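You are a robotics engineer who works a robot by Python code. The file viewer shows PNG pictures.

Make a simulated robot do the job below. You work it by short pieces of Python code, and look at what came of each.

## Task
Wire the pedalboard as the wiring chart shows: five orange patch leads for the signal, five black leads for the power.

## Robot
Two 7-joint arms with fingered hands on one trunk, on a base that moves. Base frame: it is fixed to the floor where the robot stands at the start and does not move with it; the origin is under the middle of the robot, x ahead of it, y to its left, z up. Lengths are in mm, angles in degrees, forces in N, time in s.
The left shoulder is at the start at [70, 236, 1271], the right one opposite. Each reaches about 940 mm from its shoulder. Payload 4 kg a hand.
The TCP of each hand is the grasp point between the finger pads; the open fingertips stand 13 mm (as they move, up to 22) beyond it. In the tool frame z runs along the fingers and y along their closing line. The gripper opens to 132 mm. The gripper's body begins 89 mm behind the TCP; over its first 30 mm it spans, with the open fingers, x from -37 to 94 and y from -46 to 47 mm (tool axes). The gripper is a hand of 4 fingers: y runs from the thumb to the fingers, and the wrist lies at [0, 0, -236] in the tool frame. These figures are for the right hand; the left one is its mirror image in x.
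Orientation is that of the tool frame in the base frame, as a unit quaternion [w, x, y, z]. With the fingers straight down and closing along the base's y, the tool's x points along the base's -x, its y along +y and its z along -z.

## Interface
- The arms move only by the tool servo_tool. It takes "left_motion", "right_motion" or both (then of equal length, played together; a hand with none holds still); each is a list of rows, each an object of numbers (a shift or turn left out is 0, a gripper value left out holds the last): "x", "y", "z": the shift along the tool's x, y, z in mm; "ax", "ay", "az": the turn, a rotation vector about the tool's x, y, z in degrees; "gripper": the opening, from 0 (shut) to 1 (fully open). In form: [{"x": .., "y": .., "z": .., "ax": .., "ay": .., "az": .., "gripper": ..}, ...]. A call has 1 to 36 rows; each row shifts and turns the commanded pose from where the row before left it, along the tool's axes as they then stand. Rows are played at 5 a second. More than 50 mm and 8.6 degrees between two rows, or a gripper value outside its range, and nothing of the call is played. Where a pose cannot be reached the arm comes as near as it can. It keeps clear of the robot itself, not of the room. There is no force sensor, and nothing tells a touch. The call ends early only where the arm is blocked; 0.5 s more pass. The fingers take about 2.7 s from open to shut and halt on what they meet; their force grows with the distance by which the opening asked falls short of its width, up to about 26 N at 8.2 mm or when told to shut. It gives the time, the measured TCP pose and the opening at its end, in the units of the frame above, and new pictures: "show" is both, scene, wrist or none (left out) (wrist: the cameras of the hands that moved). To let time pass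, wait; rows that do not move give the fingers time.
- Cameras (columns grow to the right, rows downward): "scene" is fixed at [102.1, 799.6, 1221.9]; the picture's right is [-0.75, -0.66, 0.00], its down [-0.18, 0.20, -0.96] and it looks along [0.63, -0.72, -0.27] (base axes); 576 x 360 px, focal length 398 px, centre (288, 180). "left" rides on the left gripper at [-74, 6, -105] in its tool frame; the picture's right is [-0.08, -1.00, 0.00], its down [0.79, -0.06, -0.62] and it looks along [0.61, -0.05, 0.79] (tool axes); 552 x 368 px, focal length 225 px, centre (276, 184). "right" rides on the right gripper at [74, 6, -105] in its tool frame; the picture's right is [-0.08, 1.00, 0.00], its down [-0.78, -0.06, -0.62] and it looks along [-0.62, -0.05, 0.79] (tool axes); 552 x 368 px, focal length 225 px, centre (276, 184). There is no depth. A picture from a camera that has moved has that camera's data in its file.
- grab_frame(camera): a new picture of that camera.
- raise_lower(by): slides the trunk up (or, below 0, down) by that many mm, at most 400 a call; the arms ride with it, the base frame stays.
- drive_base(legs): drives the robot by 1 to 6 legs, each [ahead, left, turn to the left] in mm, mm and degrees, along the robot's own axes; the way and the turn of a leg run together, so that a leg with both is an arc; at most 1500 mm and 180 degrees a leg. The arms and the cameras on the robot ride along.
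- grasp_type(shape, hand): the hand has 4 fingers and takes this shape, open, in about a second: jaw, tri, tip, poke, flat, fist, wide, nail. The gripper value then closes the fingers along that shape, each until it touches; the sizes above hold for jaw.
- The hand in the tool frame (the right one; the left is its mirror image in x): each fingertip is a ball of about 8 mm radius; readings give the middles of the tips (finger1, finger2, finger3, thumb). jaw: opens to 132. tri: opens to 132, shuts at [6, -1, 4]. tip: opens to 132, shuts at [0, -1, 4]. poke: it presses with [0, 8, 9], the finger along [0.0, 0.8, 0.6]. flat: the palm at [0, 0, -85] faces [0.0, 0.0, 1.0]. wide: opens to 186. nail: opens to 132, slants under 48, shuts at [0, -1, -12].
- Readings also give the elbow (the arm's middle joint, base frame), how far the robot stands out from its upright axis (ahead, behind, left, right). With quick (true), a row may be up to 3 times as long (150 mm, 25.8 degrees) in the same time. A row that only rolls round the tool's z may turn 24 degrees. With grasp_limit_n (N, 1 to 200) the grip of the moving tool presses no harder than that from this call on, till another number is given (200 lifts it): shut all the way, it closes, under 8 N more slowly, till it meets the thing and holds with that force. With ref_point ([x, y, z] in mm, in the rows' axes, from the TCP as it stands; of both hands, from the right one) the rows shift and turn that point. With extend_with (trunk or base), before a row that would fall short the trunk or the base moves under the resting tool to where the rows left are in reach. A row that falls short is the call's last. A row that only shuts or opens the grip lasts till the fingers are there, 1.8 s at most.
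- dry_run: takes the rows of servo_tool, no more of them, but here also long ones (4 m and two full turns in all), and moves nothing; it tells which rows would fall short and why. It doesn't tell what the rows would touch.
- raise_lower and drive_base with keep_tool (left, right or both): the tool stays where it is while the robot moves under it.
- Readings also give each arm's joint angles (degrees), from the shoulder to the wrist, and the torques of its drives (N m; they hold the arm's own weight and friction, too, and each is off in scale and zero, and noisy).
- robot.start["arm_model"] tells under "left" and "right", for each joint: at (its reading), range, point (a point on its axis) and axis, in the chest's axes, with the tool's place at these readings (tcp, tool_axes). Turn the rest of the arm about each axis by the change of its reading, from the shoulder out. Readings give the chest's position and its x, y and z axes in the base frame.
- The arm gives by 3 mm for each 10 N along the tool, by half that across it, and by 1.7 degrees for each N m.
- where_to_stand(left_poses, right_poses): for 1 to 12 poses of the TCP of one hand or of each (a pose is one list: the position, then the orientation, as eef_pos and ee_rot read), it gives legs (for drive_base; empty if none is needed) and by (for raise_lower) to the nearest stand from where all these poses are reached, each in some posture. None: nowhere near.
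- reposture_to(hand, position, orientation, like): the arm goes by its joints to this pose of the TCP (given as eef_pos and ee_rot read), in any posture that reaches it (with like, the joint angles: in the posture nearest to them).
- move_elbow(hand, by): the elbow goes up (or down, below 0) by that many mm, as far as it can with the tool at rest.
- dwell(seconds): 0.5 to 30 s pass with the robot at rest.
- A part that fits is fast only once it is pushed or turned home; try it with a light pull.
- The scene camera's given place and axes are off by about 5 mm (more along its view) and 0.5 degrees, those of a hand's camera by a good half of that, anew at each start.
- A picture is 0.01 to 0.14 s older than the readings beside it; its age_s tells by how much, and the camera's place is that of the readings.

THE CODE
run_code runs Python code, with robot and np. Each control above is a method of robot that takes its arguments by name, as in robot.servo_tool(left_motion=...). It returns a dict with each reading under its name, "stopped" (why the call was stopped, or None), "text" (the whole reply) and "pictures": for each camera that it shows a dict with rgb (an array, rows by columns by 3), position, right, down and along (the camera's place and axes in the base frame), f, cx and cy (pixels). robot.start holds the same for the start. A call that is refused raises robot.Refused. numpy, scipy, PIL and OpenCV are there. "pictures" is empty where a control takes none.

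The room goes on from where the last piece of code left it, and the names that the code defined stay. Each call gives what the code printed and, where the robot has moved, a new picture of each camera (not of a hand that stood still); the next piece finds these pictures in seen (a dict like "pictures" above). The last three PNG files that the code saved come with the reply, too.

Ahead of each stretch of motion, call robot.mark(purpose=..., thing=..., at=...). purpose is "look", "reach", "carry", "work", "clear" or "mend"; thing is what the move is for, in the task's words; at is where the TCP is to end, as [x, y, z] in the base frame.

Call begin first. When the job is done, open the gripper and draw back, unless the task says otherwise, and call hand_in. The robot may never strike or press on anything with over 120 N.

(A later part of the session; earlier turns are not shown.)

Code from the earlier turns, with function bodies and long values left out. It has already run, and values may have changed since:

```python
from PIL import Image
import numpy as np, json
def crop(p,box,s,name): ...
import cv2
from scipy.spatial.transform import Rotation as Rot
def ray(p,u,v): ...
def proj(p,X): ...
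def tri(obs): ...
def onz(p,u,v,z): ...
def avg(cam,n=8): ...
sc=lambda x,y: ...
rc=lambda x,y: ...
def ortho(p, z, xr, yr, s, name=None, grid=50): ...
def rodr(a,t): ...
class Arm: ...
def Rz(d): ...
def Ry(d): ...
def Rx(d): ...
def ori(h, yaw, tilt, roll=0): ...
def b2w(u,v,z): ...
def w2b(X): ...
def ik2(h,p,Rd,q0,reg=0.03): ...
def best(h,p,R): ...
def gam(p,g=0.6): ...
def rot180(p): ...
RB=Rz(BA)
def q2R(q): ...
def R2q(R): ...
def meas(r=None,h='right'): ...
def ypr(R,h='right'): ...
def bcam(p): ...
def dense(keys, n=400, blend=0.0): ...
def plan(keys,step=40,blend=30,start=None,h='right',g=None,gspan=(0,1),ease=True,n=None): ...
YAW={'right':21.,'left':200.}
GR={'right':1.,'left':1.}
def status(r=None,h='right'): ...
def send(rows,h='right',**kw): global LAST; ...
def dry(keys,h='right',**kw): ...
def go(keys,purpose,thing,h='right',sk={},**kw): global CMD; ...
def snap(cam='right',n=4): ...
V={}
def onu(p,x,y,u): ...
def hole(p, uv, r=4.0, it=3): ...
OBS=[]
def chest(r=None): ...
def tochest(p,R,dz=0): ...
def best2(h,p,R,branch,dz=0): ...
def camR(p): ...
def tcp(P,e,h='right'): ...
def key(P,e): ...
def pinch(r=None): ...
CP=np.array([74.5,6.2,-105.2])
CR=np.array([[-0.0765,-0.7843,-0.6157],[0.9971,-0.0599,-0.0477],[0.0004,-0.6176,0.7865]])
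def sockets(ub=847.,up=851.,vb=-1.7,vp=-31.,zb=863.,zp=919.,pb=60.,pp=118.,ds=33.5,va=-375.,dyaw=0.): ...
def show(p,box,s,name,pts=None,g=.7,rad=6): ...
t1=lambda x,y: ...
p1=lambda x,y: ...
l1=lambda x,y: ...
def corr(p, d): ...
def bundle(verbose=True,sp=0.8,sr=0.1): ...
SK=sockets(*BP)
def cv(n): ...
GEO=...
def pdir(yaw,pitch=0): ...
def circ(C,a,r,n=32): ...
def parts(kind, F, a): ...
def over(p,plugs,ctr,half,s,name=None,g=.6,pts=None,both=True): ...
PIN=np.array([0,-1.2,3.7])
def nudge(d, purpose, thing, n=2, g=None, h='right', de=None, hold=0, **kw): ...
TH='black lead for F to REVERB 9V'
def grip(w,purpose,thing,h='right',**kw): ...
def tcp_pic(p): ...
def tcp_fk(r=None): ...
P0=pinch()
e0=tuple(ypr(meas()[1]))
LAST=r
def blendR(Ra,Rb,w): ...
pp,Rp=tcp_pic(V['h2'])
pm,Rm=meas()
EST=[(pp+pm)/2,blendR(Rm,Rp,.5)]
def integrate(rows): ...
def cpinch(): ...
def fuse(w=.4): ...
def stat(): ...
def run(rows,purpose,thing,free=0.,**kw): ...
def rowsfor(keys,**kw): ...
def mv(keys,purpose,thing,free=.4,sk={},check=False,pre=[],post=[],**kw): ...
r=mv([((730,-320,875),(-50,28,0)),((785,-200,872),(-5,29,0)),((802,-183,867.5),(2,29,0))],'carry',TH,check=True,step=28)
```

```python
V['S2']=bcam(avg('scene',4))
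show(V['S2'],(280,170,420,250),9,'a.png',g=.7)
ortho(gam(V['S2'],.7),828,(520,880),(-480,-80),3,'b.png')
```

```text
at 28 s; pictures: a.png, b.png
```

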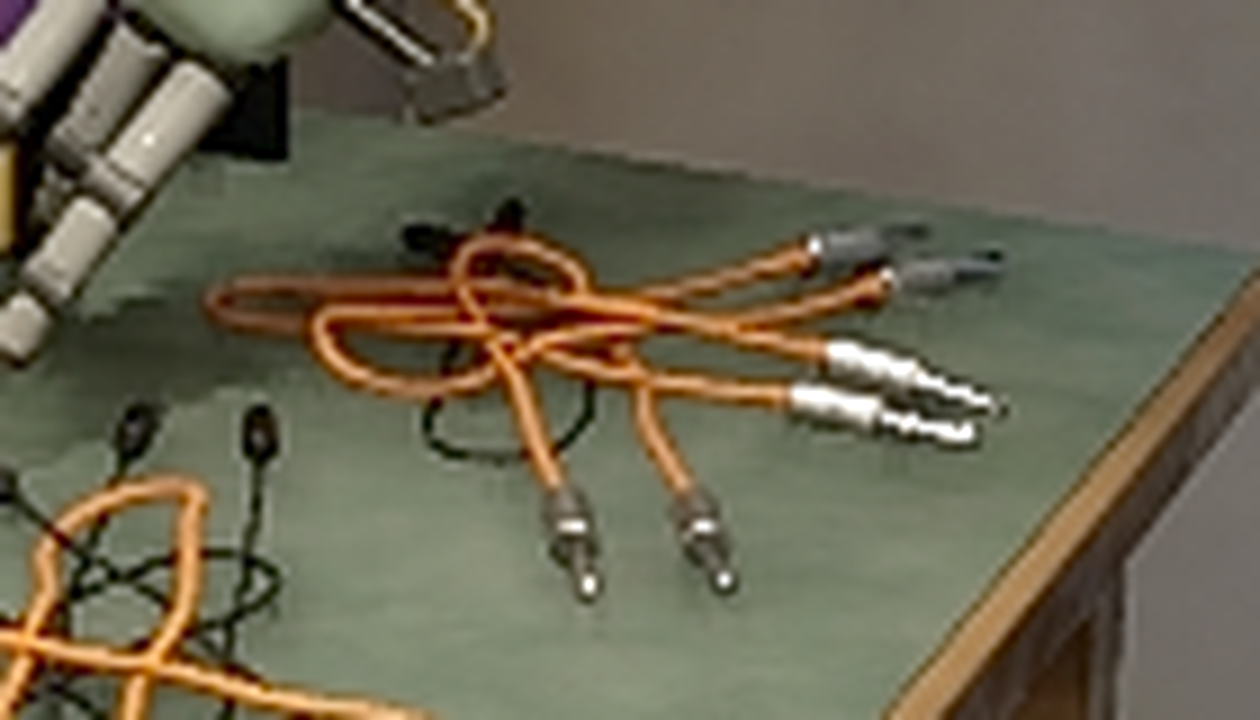

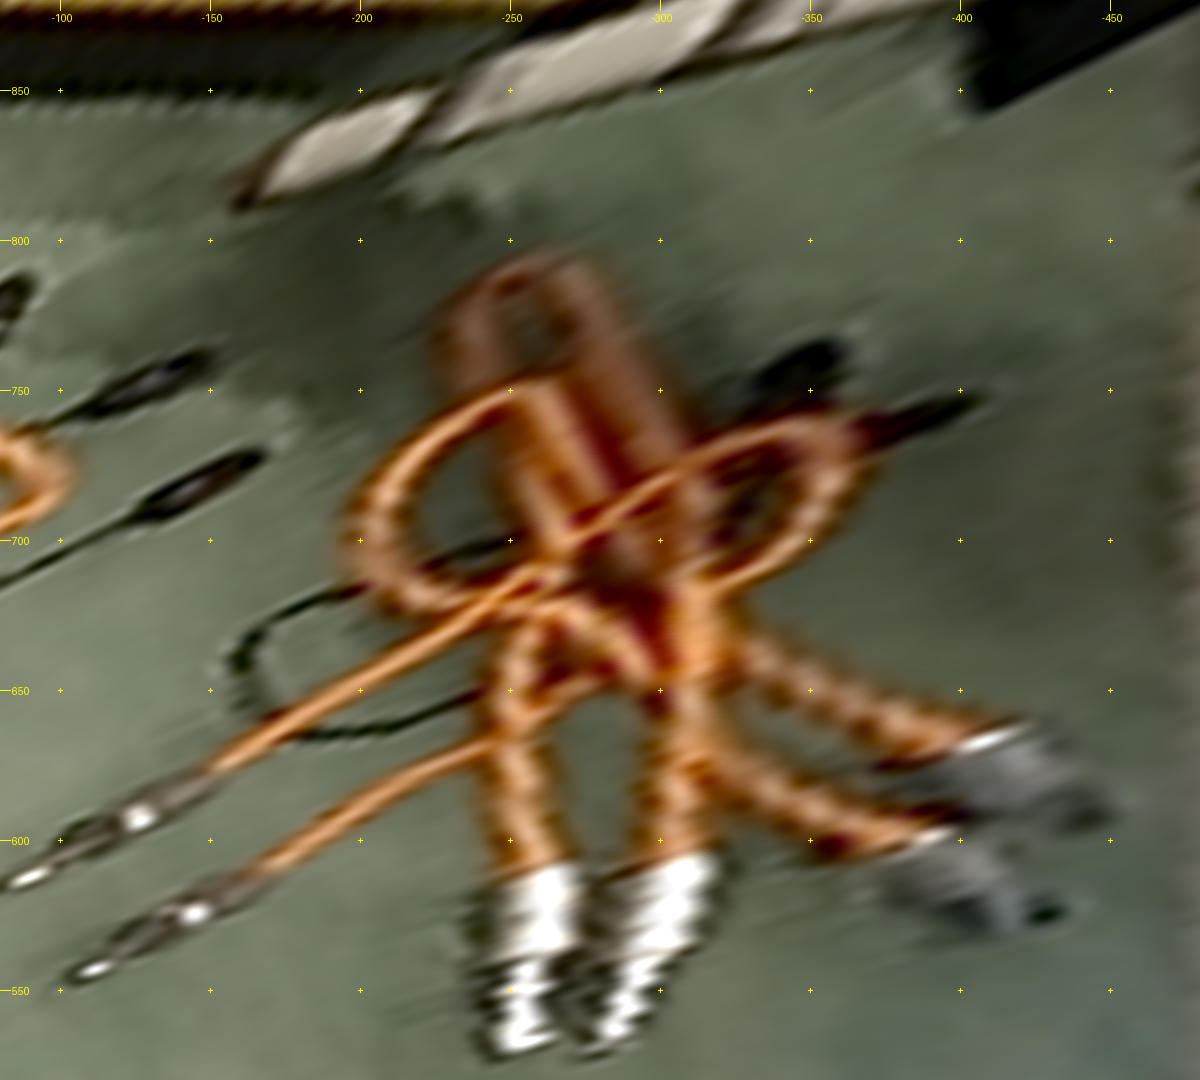

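```python
ims=[show(V[n],(252,180,304,230),9,None,g=.4) for n in ['g2','g5','h1','h2','F1','g4']]
o=Image.new('RGB',(ims[0].width*3,ims[0].height*2))
for i,im in enumerate(ims):o.paste(im,((i%3)*im.width,(i//3)*im.height))
o.save('a.png')
show(V['F1'],(60,280,260,368),7,'b.png',g=.6)
for k in ['F','fuz9','fuzO','revO']:
    uv,dia=hole(V['F1'],proj(cv('F1'),SK[k]),r=6);OBS.append(('F1',k,uv));print(k,uv,uv-proj(cv('F1'),SK[k]),dia*((SK[k]-V['F1']['position'])@V['F1']['along'])/224.6)
```

```text
F [276.03 177.06] [ 0.39 -0.96] 6.184533761454254
fuz9 [221.95  98.8 ] [ 0.87 -0.67] 6.3798372321492005
fuzO [271.42  96.23] [ 0.76 -1.11] 6.059148884687921
revO [442.28  89.67] [-0.5  -0.28] 5.616459010403172
at 28 s; pictures: a.png, b.png
```

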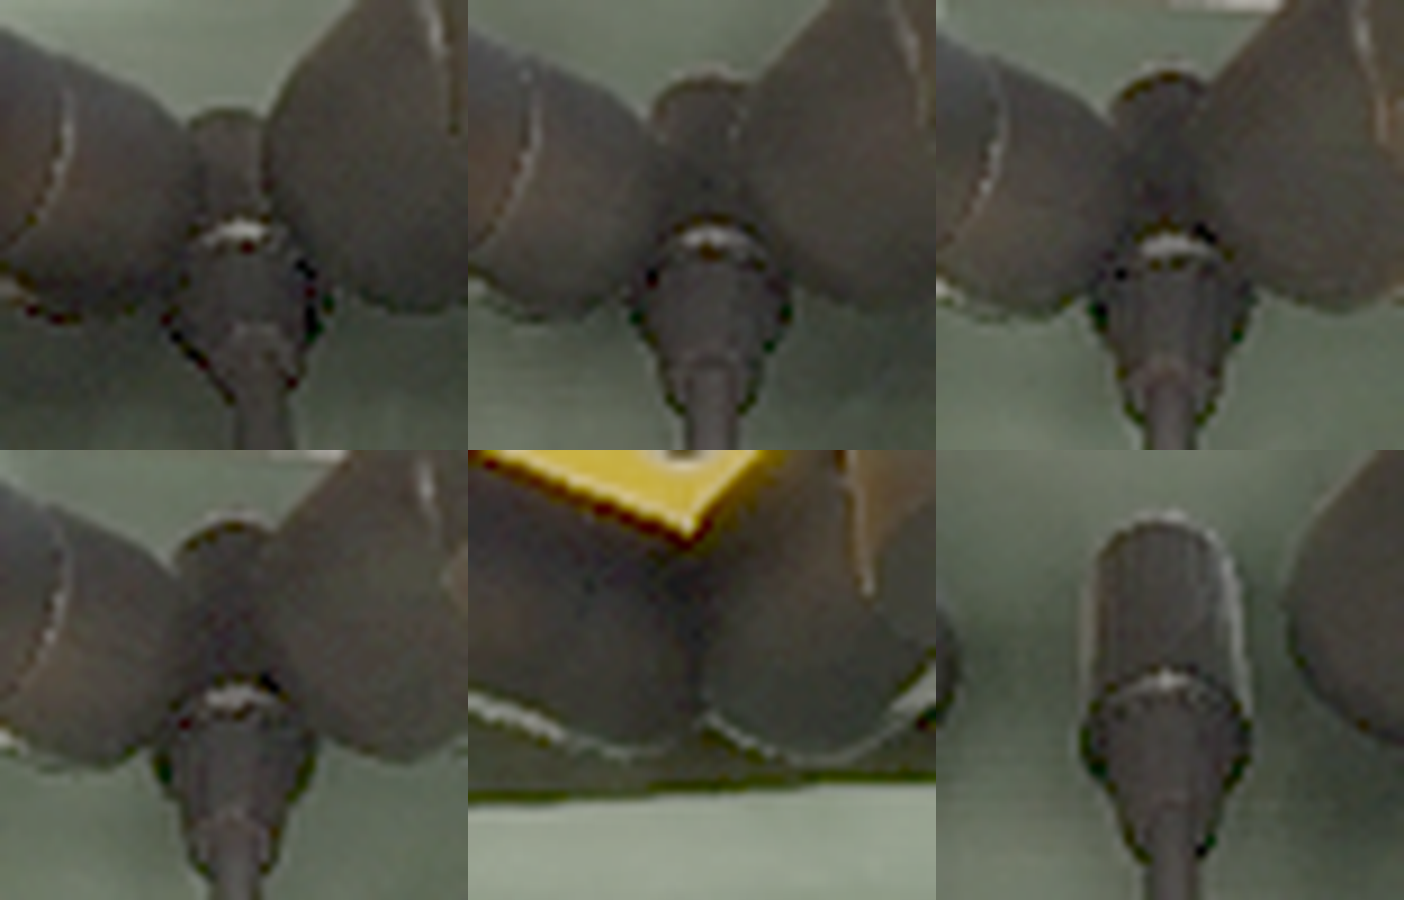

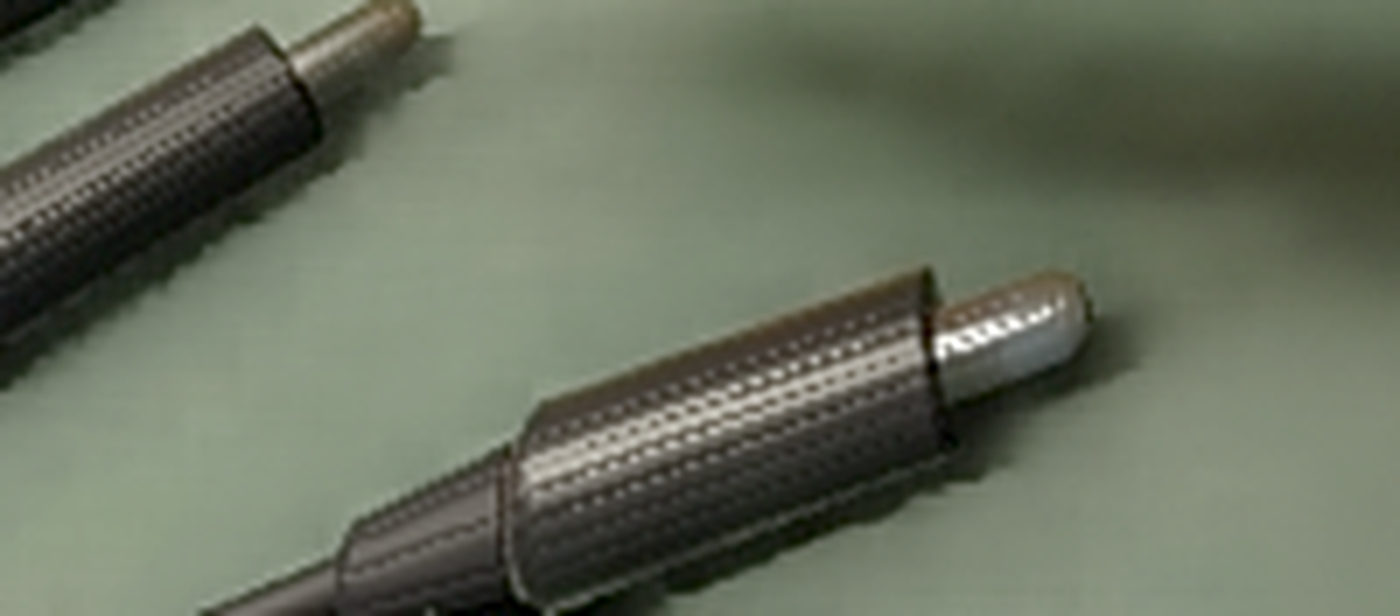

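```python
r=mv([((770,-230,895),(-10,24,0)),((728,-325,900),(-35,15,0))],'mend',TH,step=40,g=0.4)
robot.mark(purpose='mend',thing=TH,at=[round(float(x),1) for x in LAST['right_eef_pos']])
r=robot.grasp_type(shape='nail',hand='right');LAST=r;GR['right']=1.;print(r['right_fingertips'],r['right_gripper_width'])
r=run([dict(gripper=20/132),dict(x=0.)],'mend',TH);print(r['right_fingertips'])
V['n1']=snap(n=3)
show(V['n1'],(100,110,452,330),4,'a.png',g=.5)
ortho(gam(cv('n1'),.6),828,(690,810),(-420,-280),8,'b.png',grid=10)
```

```text
t 30.6 | pinch [ 727.08 -325.3   901.73] meas-cmd [-0.92 -0.29  1.73] ypr [-34.88  15.06  -0.11] d [ 0.12  0.06 -0.11] w 51.9 | q [-4, 84, -27, 100, -53, -25, 62] tq [8.13, 19.32, 7.81, 1.23, 0.27, -0.16, -0.03]
[[22.7, 102.5, -11.9], [0.4, 73.0, 5.7], [-22.2, 100.9, -11.0], [0.1, -73.3, 4.2]] 130.9
t 34.8 | pinch [ 727.1  -325.2   901.73] meas-cmd [-0.54 -0.08  1.04] ypr [-34.88  15.06  -0.11] d [ 0.07  0.03 -0.06] w 19.9 | q [-4, 84, -27, 100, -53, -25, 62] tq [7.98, 19.66, 7.9, 1.21, 0.28, -0.16, 0.11]
[[23.6, 100.8, -10.1], [-0.1, 18.5, -10.8], [-23.2, 99.5, -9.2], [-0.4, -19.8, -12.1]]
at 35 s; pictures: scene, right, a.png, b.png
```

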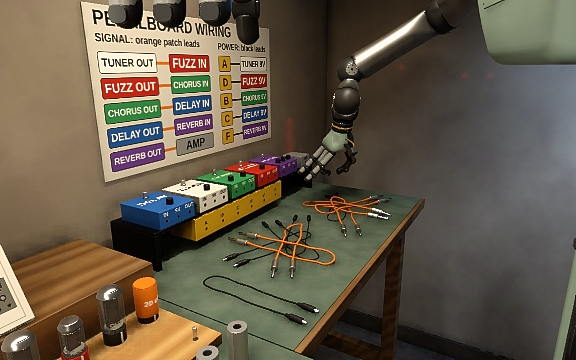

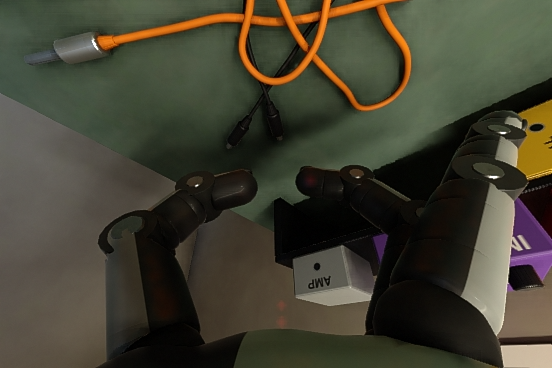

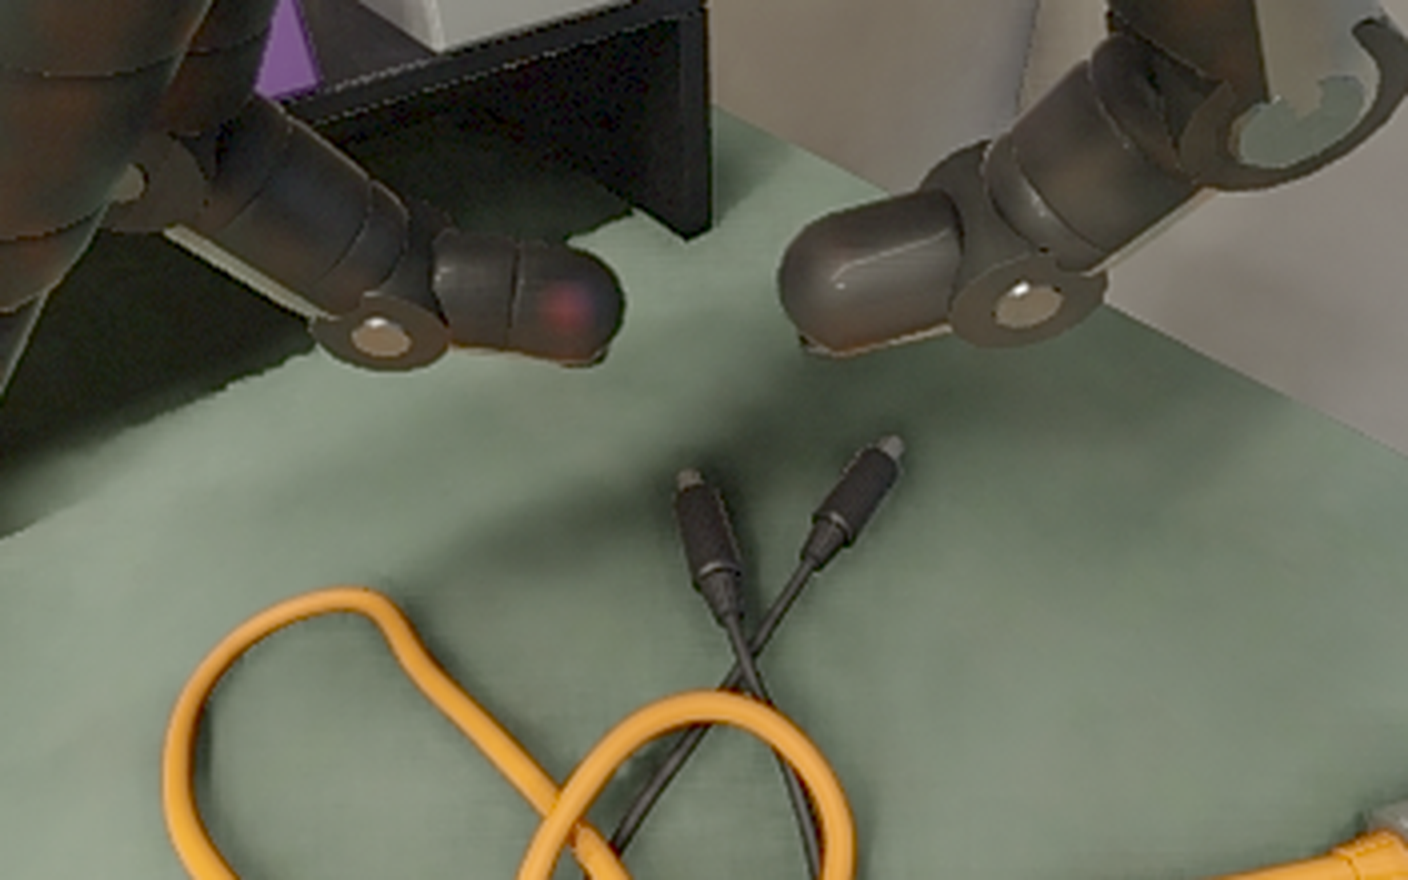

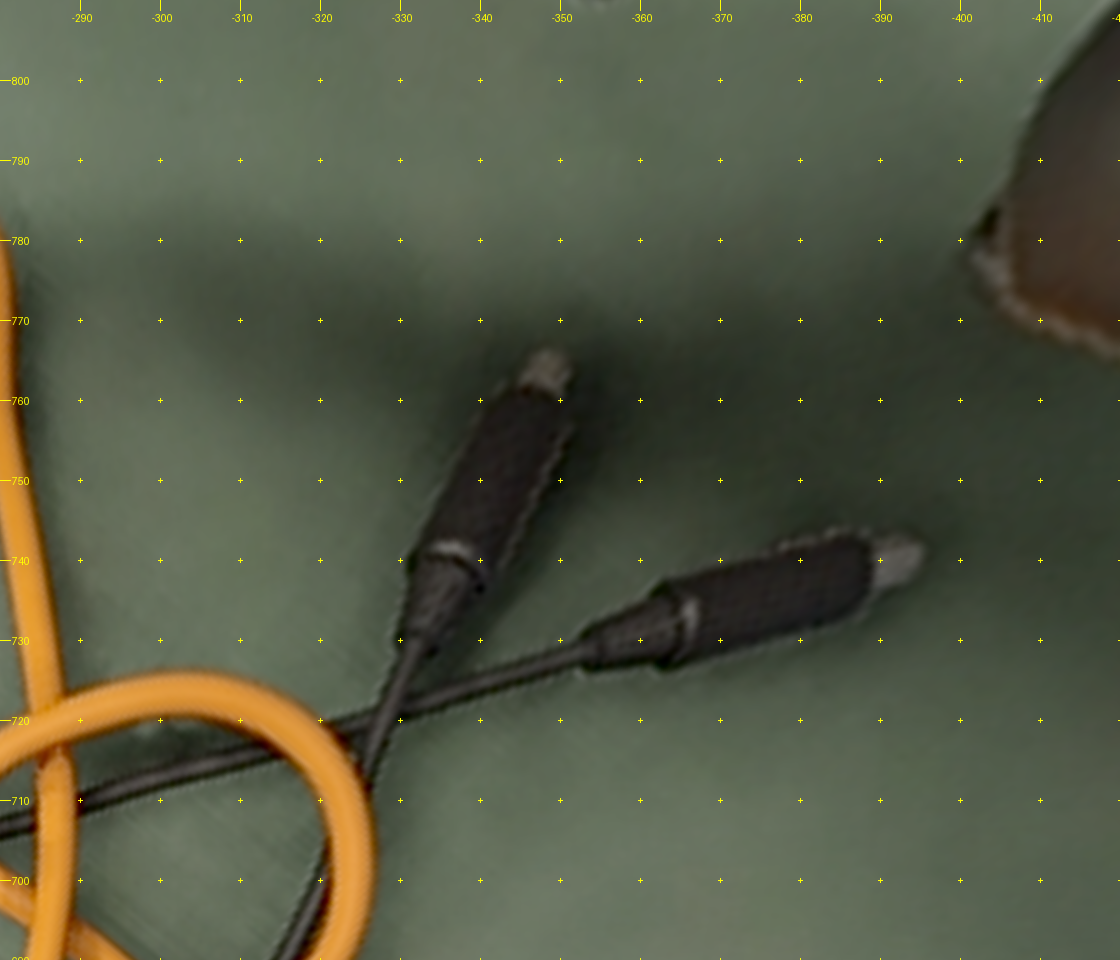

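```python
ZT=821.5
GEO['K'].update(r=4.8)
def silh(p,kind,F,a,box,s=4):
    W,H=int((box[2]-box[0])*s),int((box[3]-box[1])*s);m=np.zeros((H,W),np.uint8)
    for i,P in enumerate(parts(kind,F,a)):
        q=((proj(p,P)-box[:2])*s-.5)*16
        cv2.fillConvexPoly(m,cv2.convexHull(q.round().astype(np.int32)),i+1,cv2.LINE_8,4)
    return m
def lying(p,kind,rear_px,tip_px):
    z=ZT+GEO[kind]['r'];B=onz(p,*rear_px,z);Tp=onz(p,*tip_px,z);d=Tp-B
    yaw=np.degrees(np.arctan2(d[1],d[0]));G=GEO[kind]
    print('rear',B,'yaw',round(yaw,1),'len',round(np.linalg.norm(d),1),'model',G['L']+G['Lt']-G['rt'])
    return B,yaw
p=cv('n1')
B,yaw=lying(p,'K',(100+718/4,110+580/4),(100+689/4,110+482/4))
a=pdir(yaw);F=B+22*a
over(p,[('K',F,a)],F-10*a,28,12,'a.png',g=.45)
```

```text
rear [ 738.89 -336.62  826.3 ] yaw -25.8 len 27.7 model 28.8
box (248, 215, 304, 271) s 12
at 35 s; pictures: a.png
```

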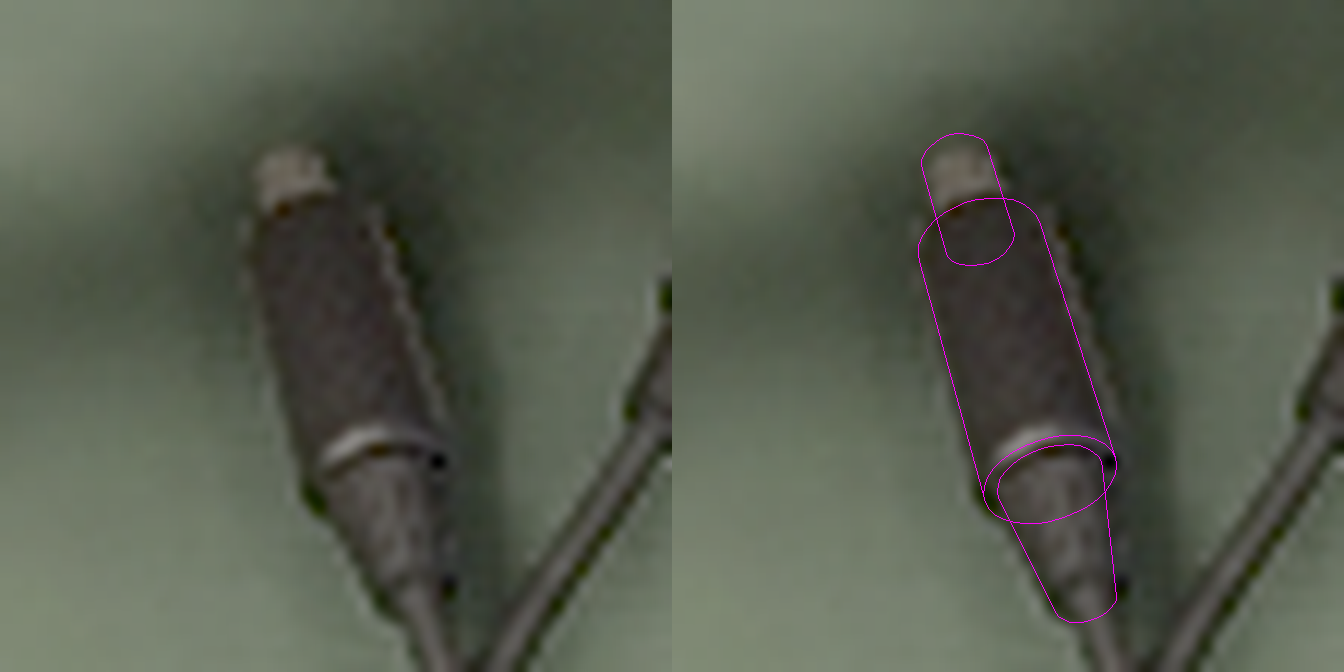

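```python
GEO['K'].update(r=5.0);ZT=821.3
def camat(p,pos,R):
    q=dict(p);q['position']=pos+R@CP;M=R@CR;q['right'],q['down'],q['along']=-M[:,0],-M[:,1],M[:,2];return q
def look(name,n=3,free=True):
    p=snap(n=n);pp,Rp=tcp_pic(p);pm,Rm=meas()
    if free:
        EST[0]=EST[0]+.25*(pp-EST[0]);EST[1]=blendR(EST[1],Rp,.25)
        pos=.6*EST[0]+.2*pp+.2*pm;R=blendR(EST[1],blendR(Rp,Rm,.5),.4)
    else:pos=(pp+pm)/2;R=blendR(Rp,Rm,.5)
    V[name]=camat(p,pos,R);V[name]['tcp']=pos;V[name]['R']=R;V[name]['est']=(EST[0].copy(),EST[1].copy())
    return cv(name)
p=look('n1b',1)
B,yaw=lying(p,'K',(100+718/4,110+579/4),(100+689/4,110+482/4))
a=pdir(yaw);F=B+22*a;lft=np.array([-a[1],a[0],0])
robot.mark(purpose='mend',thing=TH,at=[round(float(x),1) for x in LAST['right_eef_pos']])
r=robot.grasp_type(shape='tip',hand='right');LAST=r;GR['right']=1.
P=B+6*a+1.5*lft;P[2]=833
e=(yaw,28,0)
r=mv([(P+[0,0,30]-8*a,e)],'mend',TH,g=16/132,gspan=(0,.01),n=11)
r=mv([(P,e)],'mend',TH,n=3,free=.2)
print(r['right_fingertips'])
p=look('g6',free=False)
over(p,[('K',F,a)],np.array([277,203]),(60,35),11,'b.png',g=.4,both=False)
```

```text
rear [ 739.48 -336.08  826.3 ] yaw -25.6 len 27.5 model 28.8
t 38.4 | pinch [ 738.04 -332.22  862.23] meas-cmd [-0.28  1.63 -0.77] ypr [-25.76  27.86   0.11] d [-0.15 -0.14  0.11] w 19.0 | q [-12, 82, -34, 101, -26, -37, 44] tq [5.96, 19.11, 6.93, 1.96, 0.78, -0.25, 0.11]
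t 39.5 | pinch [ 746.33 -336.18  832.03] meas-cmd [ 0.8   1.14 -0.97] ypr [-25.76  27.86   0.11] d [-0.15 -0.14  0.11] w 15.3 | q [-10, 76, -34, 95, -24, -36, 38] tq [6.07, 19.3, 6.71, 1.92, 0.87, -0.22, 0.05]
[[23.0, 103.0, -12.0], [0.1, 16.1, 5.5], [-22.6, 102.1, -11.8], [-0.1, -18.1, 4.3]]
box (217, 168, 337, 238) s 11
at 39 s; pictures: scene, right, b.png
```

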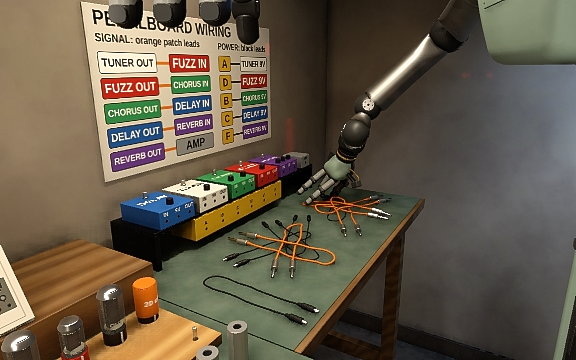

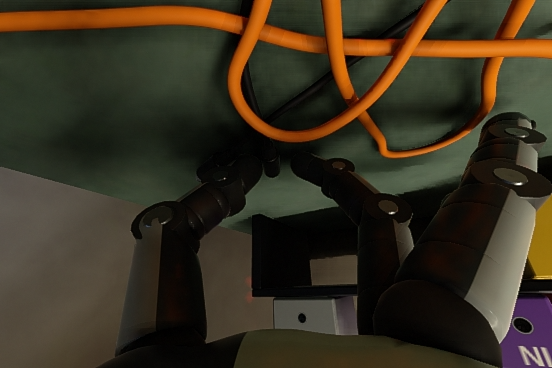

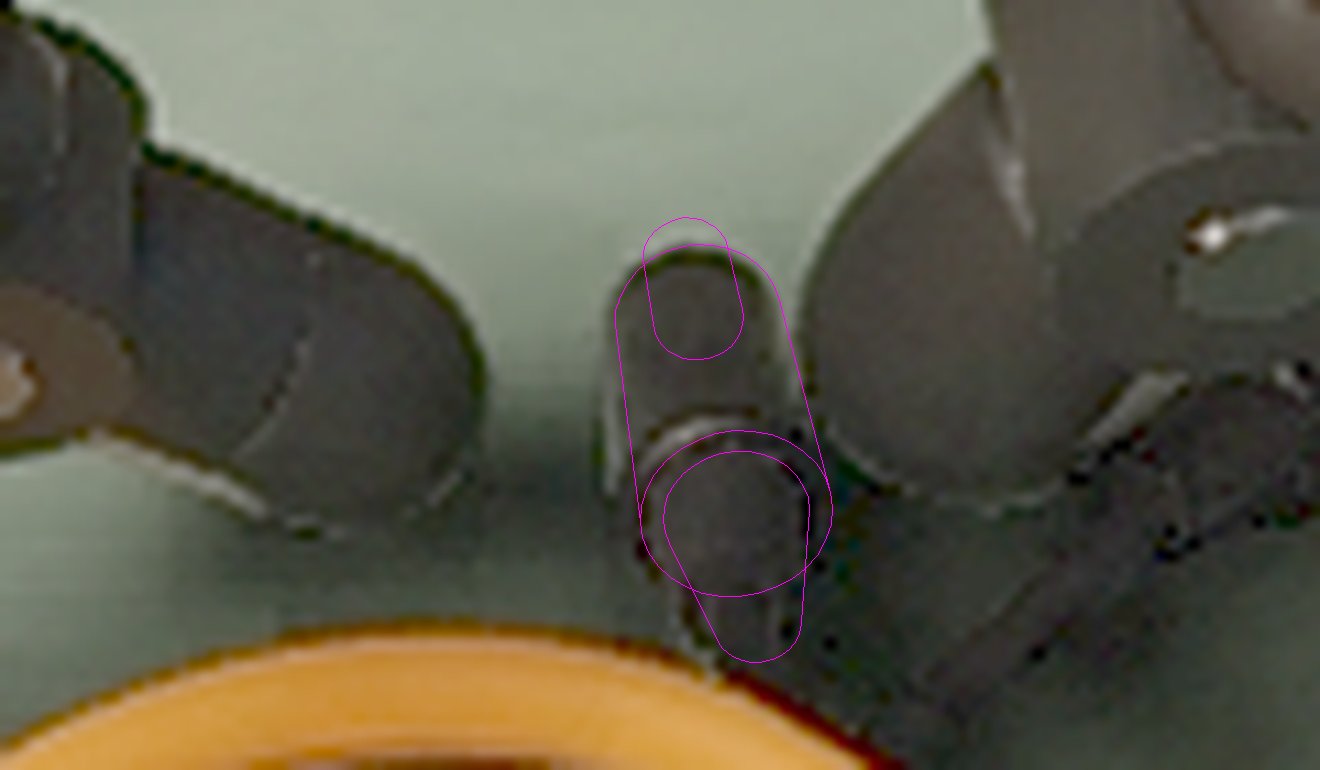

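```python
def trow(d,g=None):
    v=EST[1].T@np.array(d,float);x=dict(x=float(v[0]),y=float(v[1]),z=float(v[2]))
    if g is not None:x['gripper']=g/132
    return x
rows=[trow(-2*lft+[0,0,-1],11),trow([0,0,-3]),trow([0,0,-3]),trow([0,0,0])]
r=run(rows,'mend',TH)
look('g7',free=False)
r=run([dict(gripper=3.5/132),dict(x=0.),dict(x=0.),dict(x=0.)],'mend',TH,grasp_limit_n=14)
print(r['right_fingertips'])
look('g8',free=False)
def strip(names,name,box=(246,180,310,230),s=10,g=.4):
    ims=[show(V[n],box,s,None,g=g) for n in names];k=2 if len(ims)>2 else len(ims)
    o=Image.new('RGB',(ims[0].width*k,ims[0].height*((len(ims)+k-1)//k)))
    for i,im in enumerate(ims):o.paste(im,((i%k)*im.width,(i//k)*im.height))
    o.save(name)
strip(['g6','g7','g8','g5'],'a.png')
```

```text
t 40.7 | pinch [ 744.97 -339.52  830.85] meas-cmd [ 0.15 -0.59  5.03] ypr [-26.05  28.19  -0.49] d [-0.4   0.22 -0.51] w 10.3 | q [-10, 76, -34, 94, -24, -37, 37] tq [3.63, 13.63, 3.85, 1.74, 0.19, 1.04, 0.23]
t 41.9 | pinch [ 744.2  -340.98  830.95] meas-cmd [-0.65 -2.07  5.13] ypr [-25.74  28.27  -0.2 ] d [-0.09  0.29 -0.22] w 9.2 | q [-10, 76, -35, 94, -23, -36, 37] tq [5.19, 13.05, 4.86, 2.47, 0.64, 1.13, 0.02]
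[[23.3, 96.0, -6.9], [-0.1, 9.0, 4.1], [-22.9, 92.2, -3.8], [-0.1, -13.4, 3.3]]
at 42 s; pictures: scene, right, a.png
```

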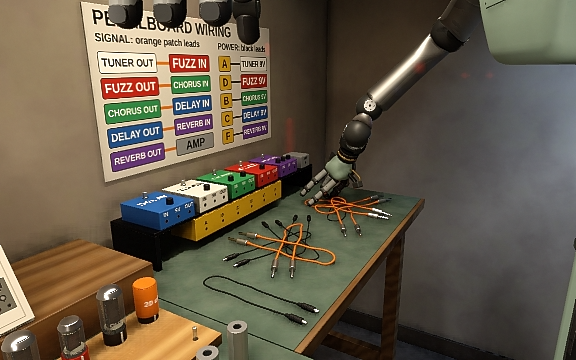

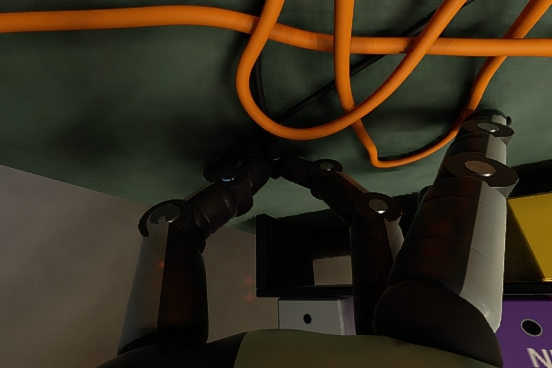

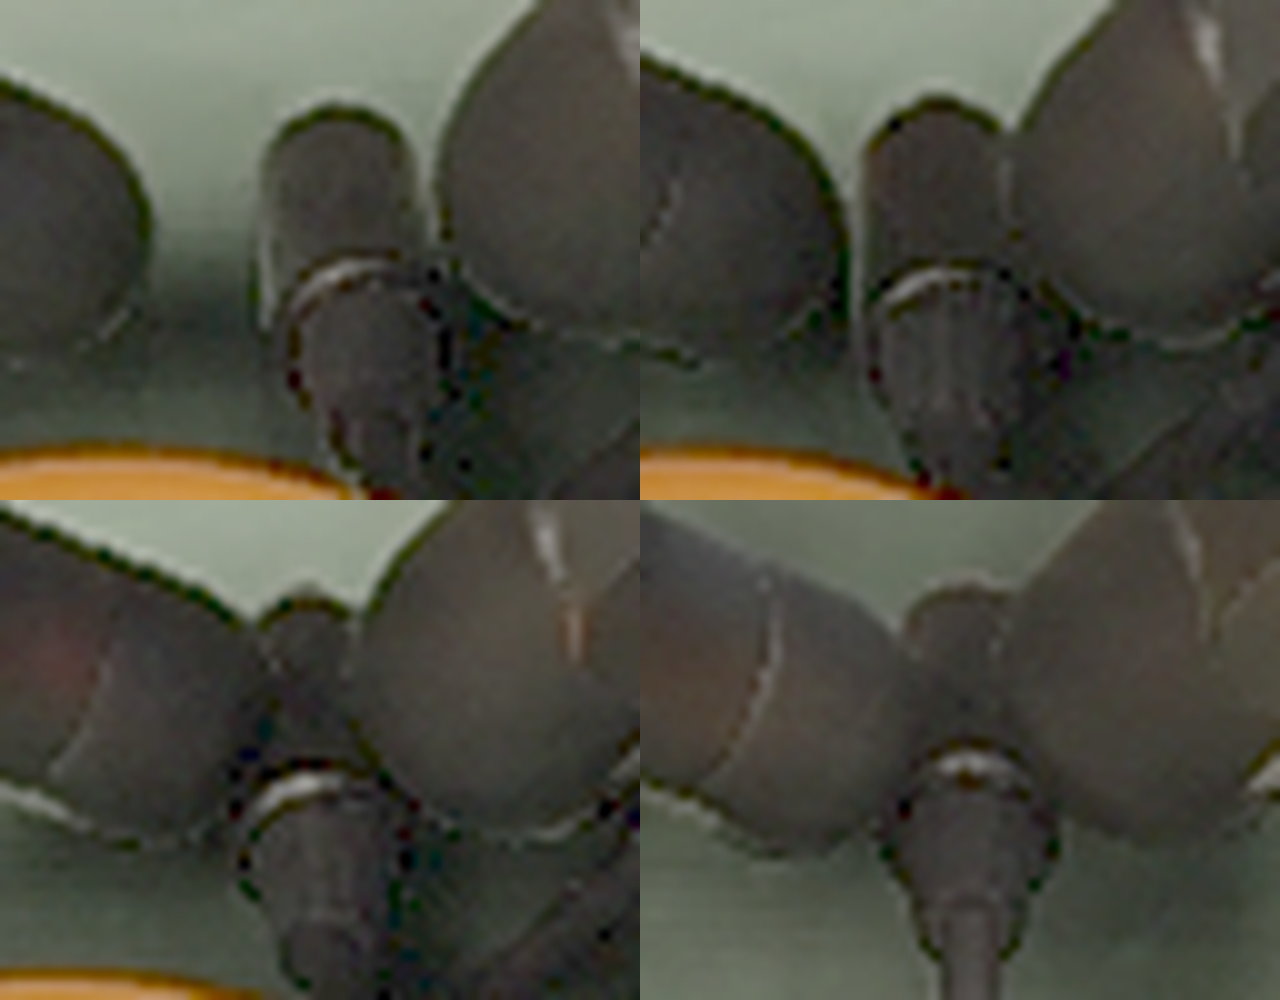

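```python
r=run([trow([0,0,6]),trow([0,0,7]),trow([0,0,8]),trow([0,0,8])],'carry',TH,free=.4)
print(r['right_fingertips'])
look('h3')
strip(['g8','h3','g5','h1'],'a.png')
```

```text
t 43.2 | pinch [ 745.12 -338.29  853.24] meas-cmd [ 0.28  0.61 -1.57] ypr [-25.8   28.12   0.03] d [-0.15  0.15  0.01] w 4.0 | q [-11, 80, -34, 98, -25, -36, 42] tq [6.59, 18.71, 6.94, 1.63, 0.69, -0.24, 0.05]
[[23.3, 96.0, -6.9], [0.1, 7.4, 4.4], [-22.3, 95.4, -6.6], [0.1, -9.5, 3.3]]
at 43 s; pictures: scene, right, a.png
```

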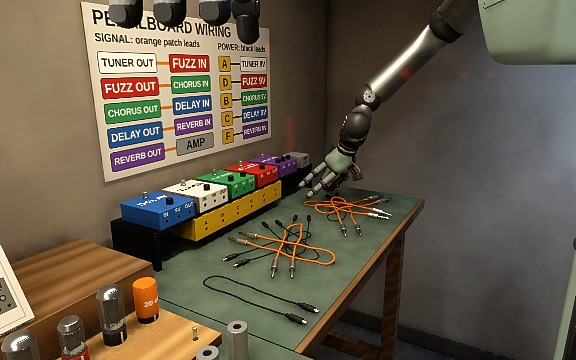

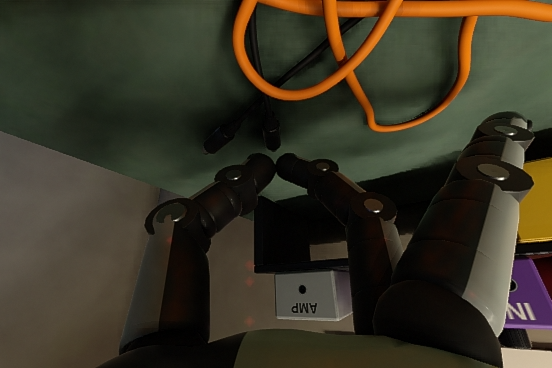

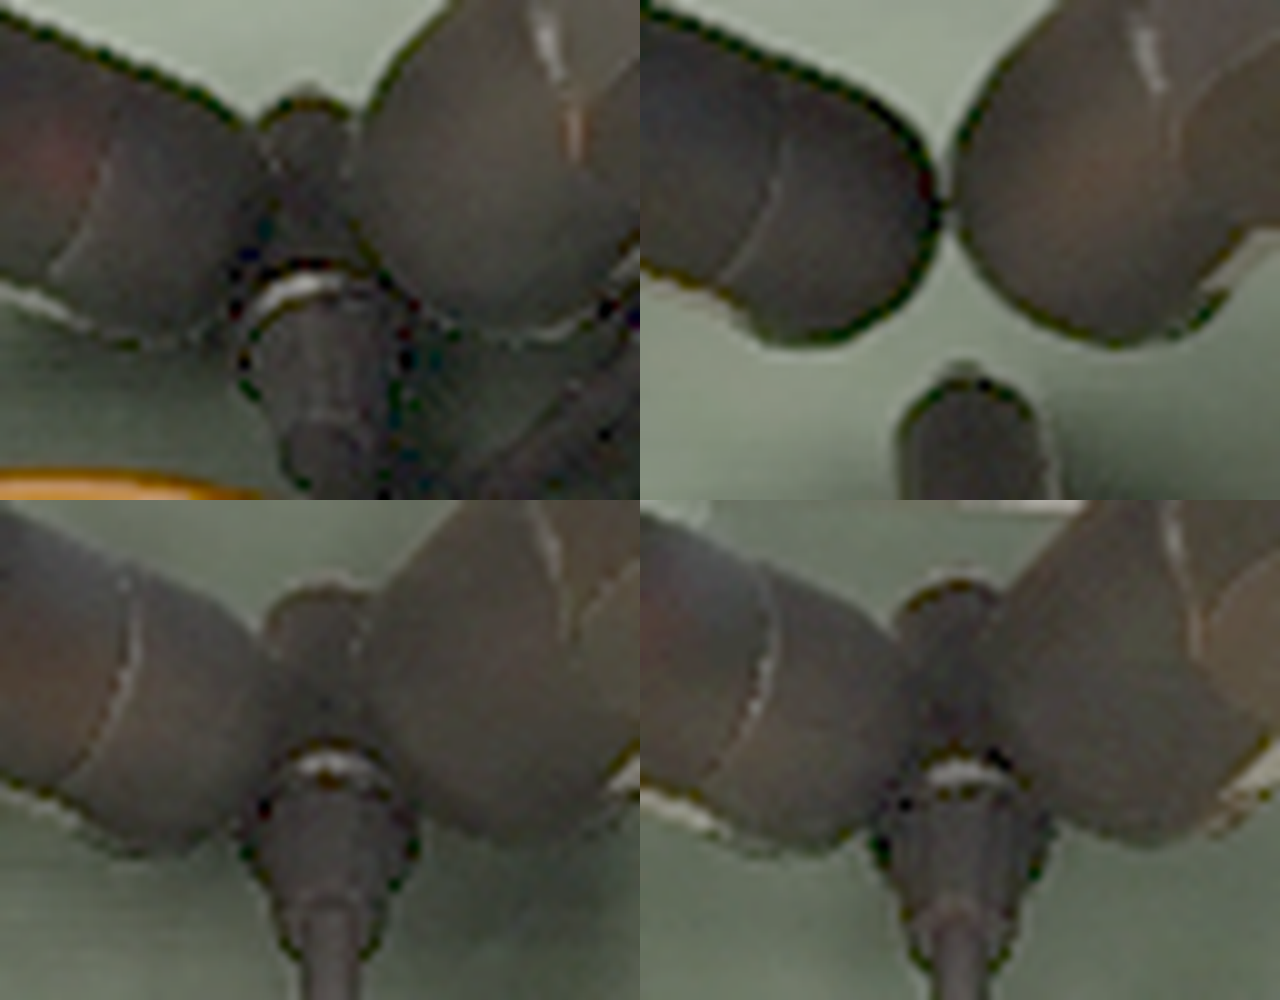

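```python
PTIP=np.array([0,-1.2,3.7]);PNAIL=np.array([0,-1.0,-7.8])
def shape(s,purpose,thing):
    global PIN,LAST
    robot.mark(purpose=purpose,thing=thing,at=[round(float(x),1) for x in RB@EST[0]])
    r=robot.grasp_type(shape=s,hand='right');LAST=r;GR['right']=1.;PIN=PNAIL if s=='nail' else PTIP
shape('nail','mend',TH)
P=B+5*a+30*a;P[2]=866
r=mv([(P,(yaw,0,2))],'mend',TH,g=21/132,gspan=(0,.01),n=12,sk=dict(grasp_limit_n=5))
print(r['right_fingertips'])
p=look('n2')
show(p,(100,110,500,368),3.5,'a.png',g=.5)
ortho(gam(p,.6),826.3,(690,810),(-410,-230),7,'b.png',grid=10)
```

```text
t 47.3 | pinch [ 770.29 -351.27  867.36] meas-cmd [-0.74 -0.05  1.36] ypr [-25.7    0.08   2.09] d [-0.09  0.08  0.09] w 22.0 | q [19, 66, -32, 62, -69, -13, 26] tq [10.93, 19.4, 6.9, 1.36, -0.06, 0.15, 0.02]
[[22.6, 99.1, -9.4], [-0.1, 17.2, -10.9], [-23.0, 102.2, -11.7], [-0.1, -22.2, -12.1]]
at 47 s; pictures: scene, right, a.png, b.png
```

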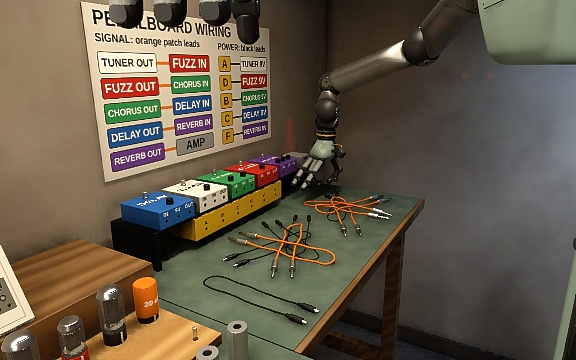

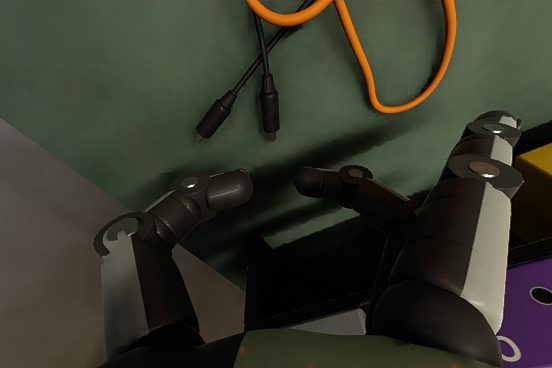

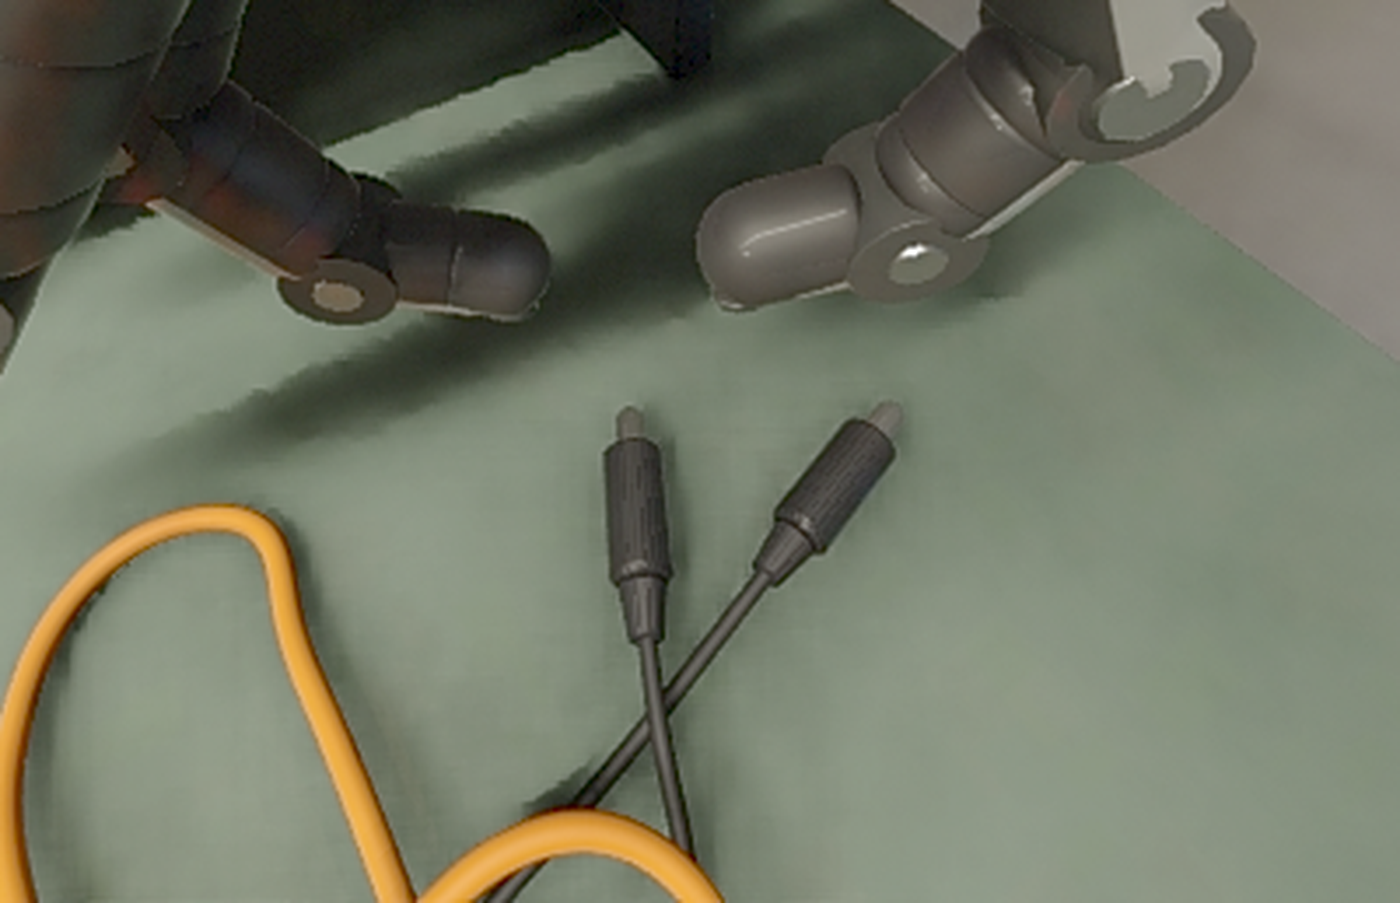

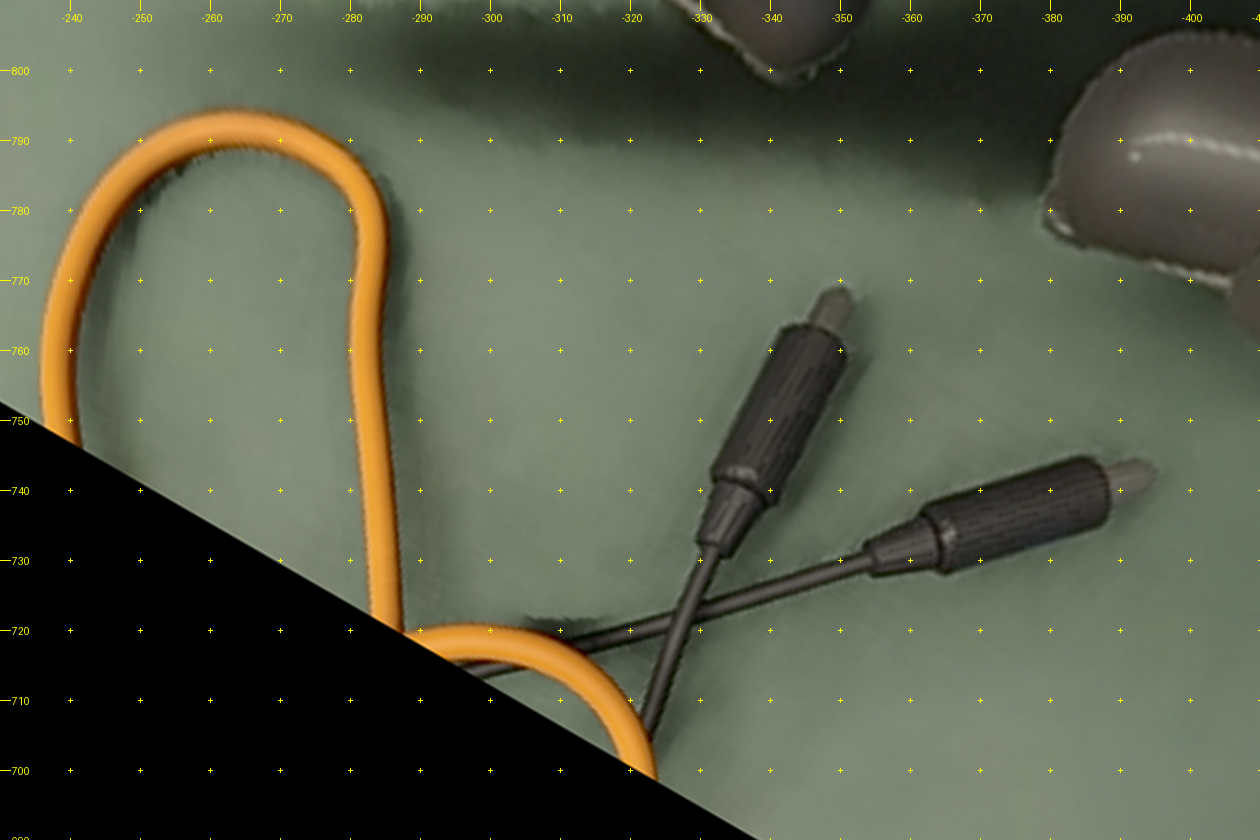

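```python
B=np.array([739.8,-336.2,826.3]);yaw=-26;a=pdir(yaw);lft=np.array([-a[1],a[0],0]);F=B+22*a
def at(s,z,l=0):
    P=B+s*a+l*lft;P[2]=z;return P
r=mv([(at(43,840),(yaw,0,3)),(at(42,827.8),(yaw,0,3))],'mend',TH,step=16,free=0)
r=mv([(at(6,827.6),(yaw,0,3))],'mend',TH,step=10,free=0)
p=look('n3',free=False)
over(p,[('K',F,a)],np.array([277,195]),(110,65),6,'b.png',g=.45,both=False)
```

```text
t 48.8 | pinch [ 777.02 -353.33  828.23] meas-cmd [-0.55  1.3   0.44] ypr [-25.72  -0.17   3.1 ] d [ 0.28 -0.17  0.1 ] w 21.4 | q [23, 61, -34, 51, -65, -12, 19] tq [10.24, 19.77, 6.38, 2.04, 0.0, 0.04, 0.09]
t 50.2 | pinch [ 745.2  -339.29  828.44] meas-cmd [-0.   -0.45  0.84] ypr [-25.72  -0.04   3.  ] d [ 0.28 -0.04  0.  ] w 21.4 | q [13, 65, -31, 65, -63, -12, 27] tq [9.39, 20.0, 6.69, 1.81, 0.05, 0.27, 0.0]
box (167, 130, 387, 260) s 6
at 50 s; pictures: scene, right, b.png
```

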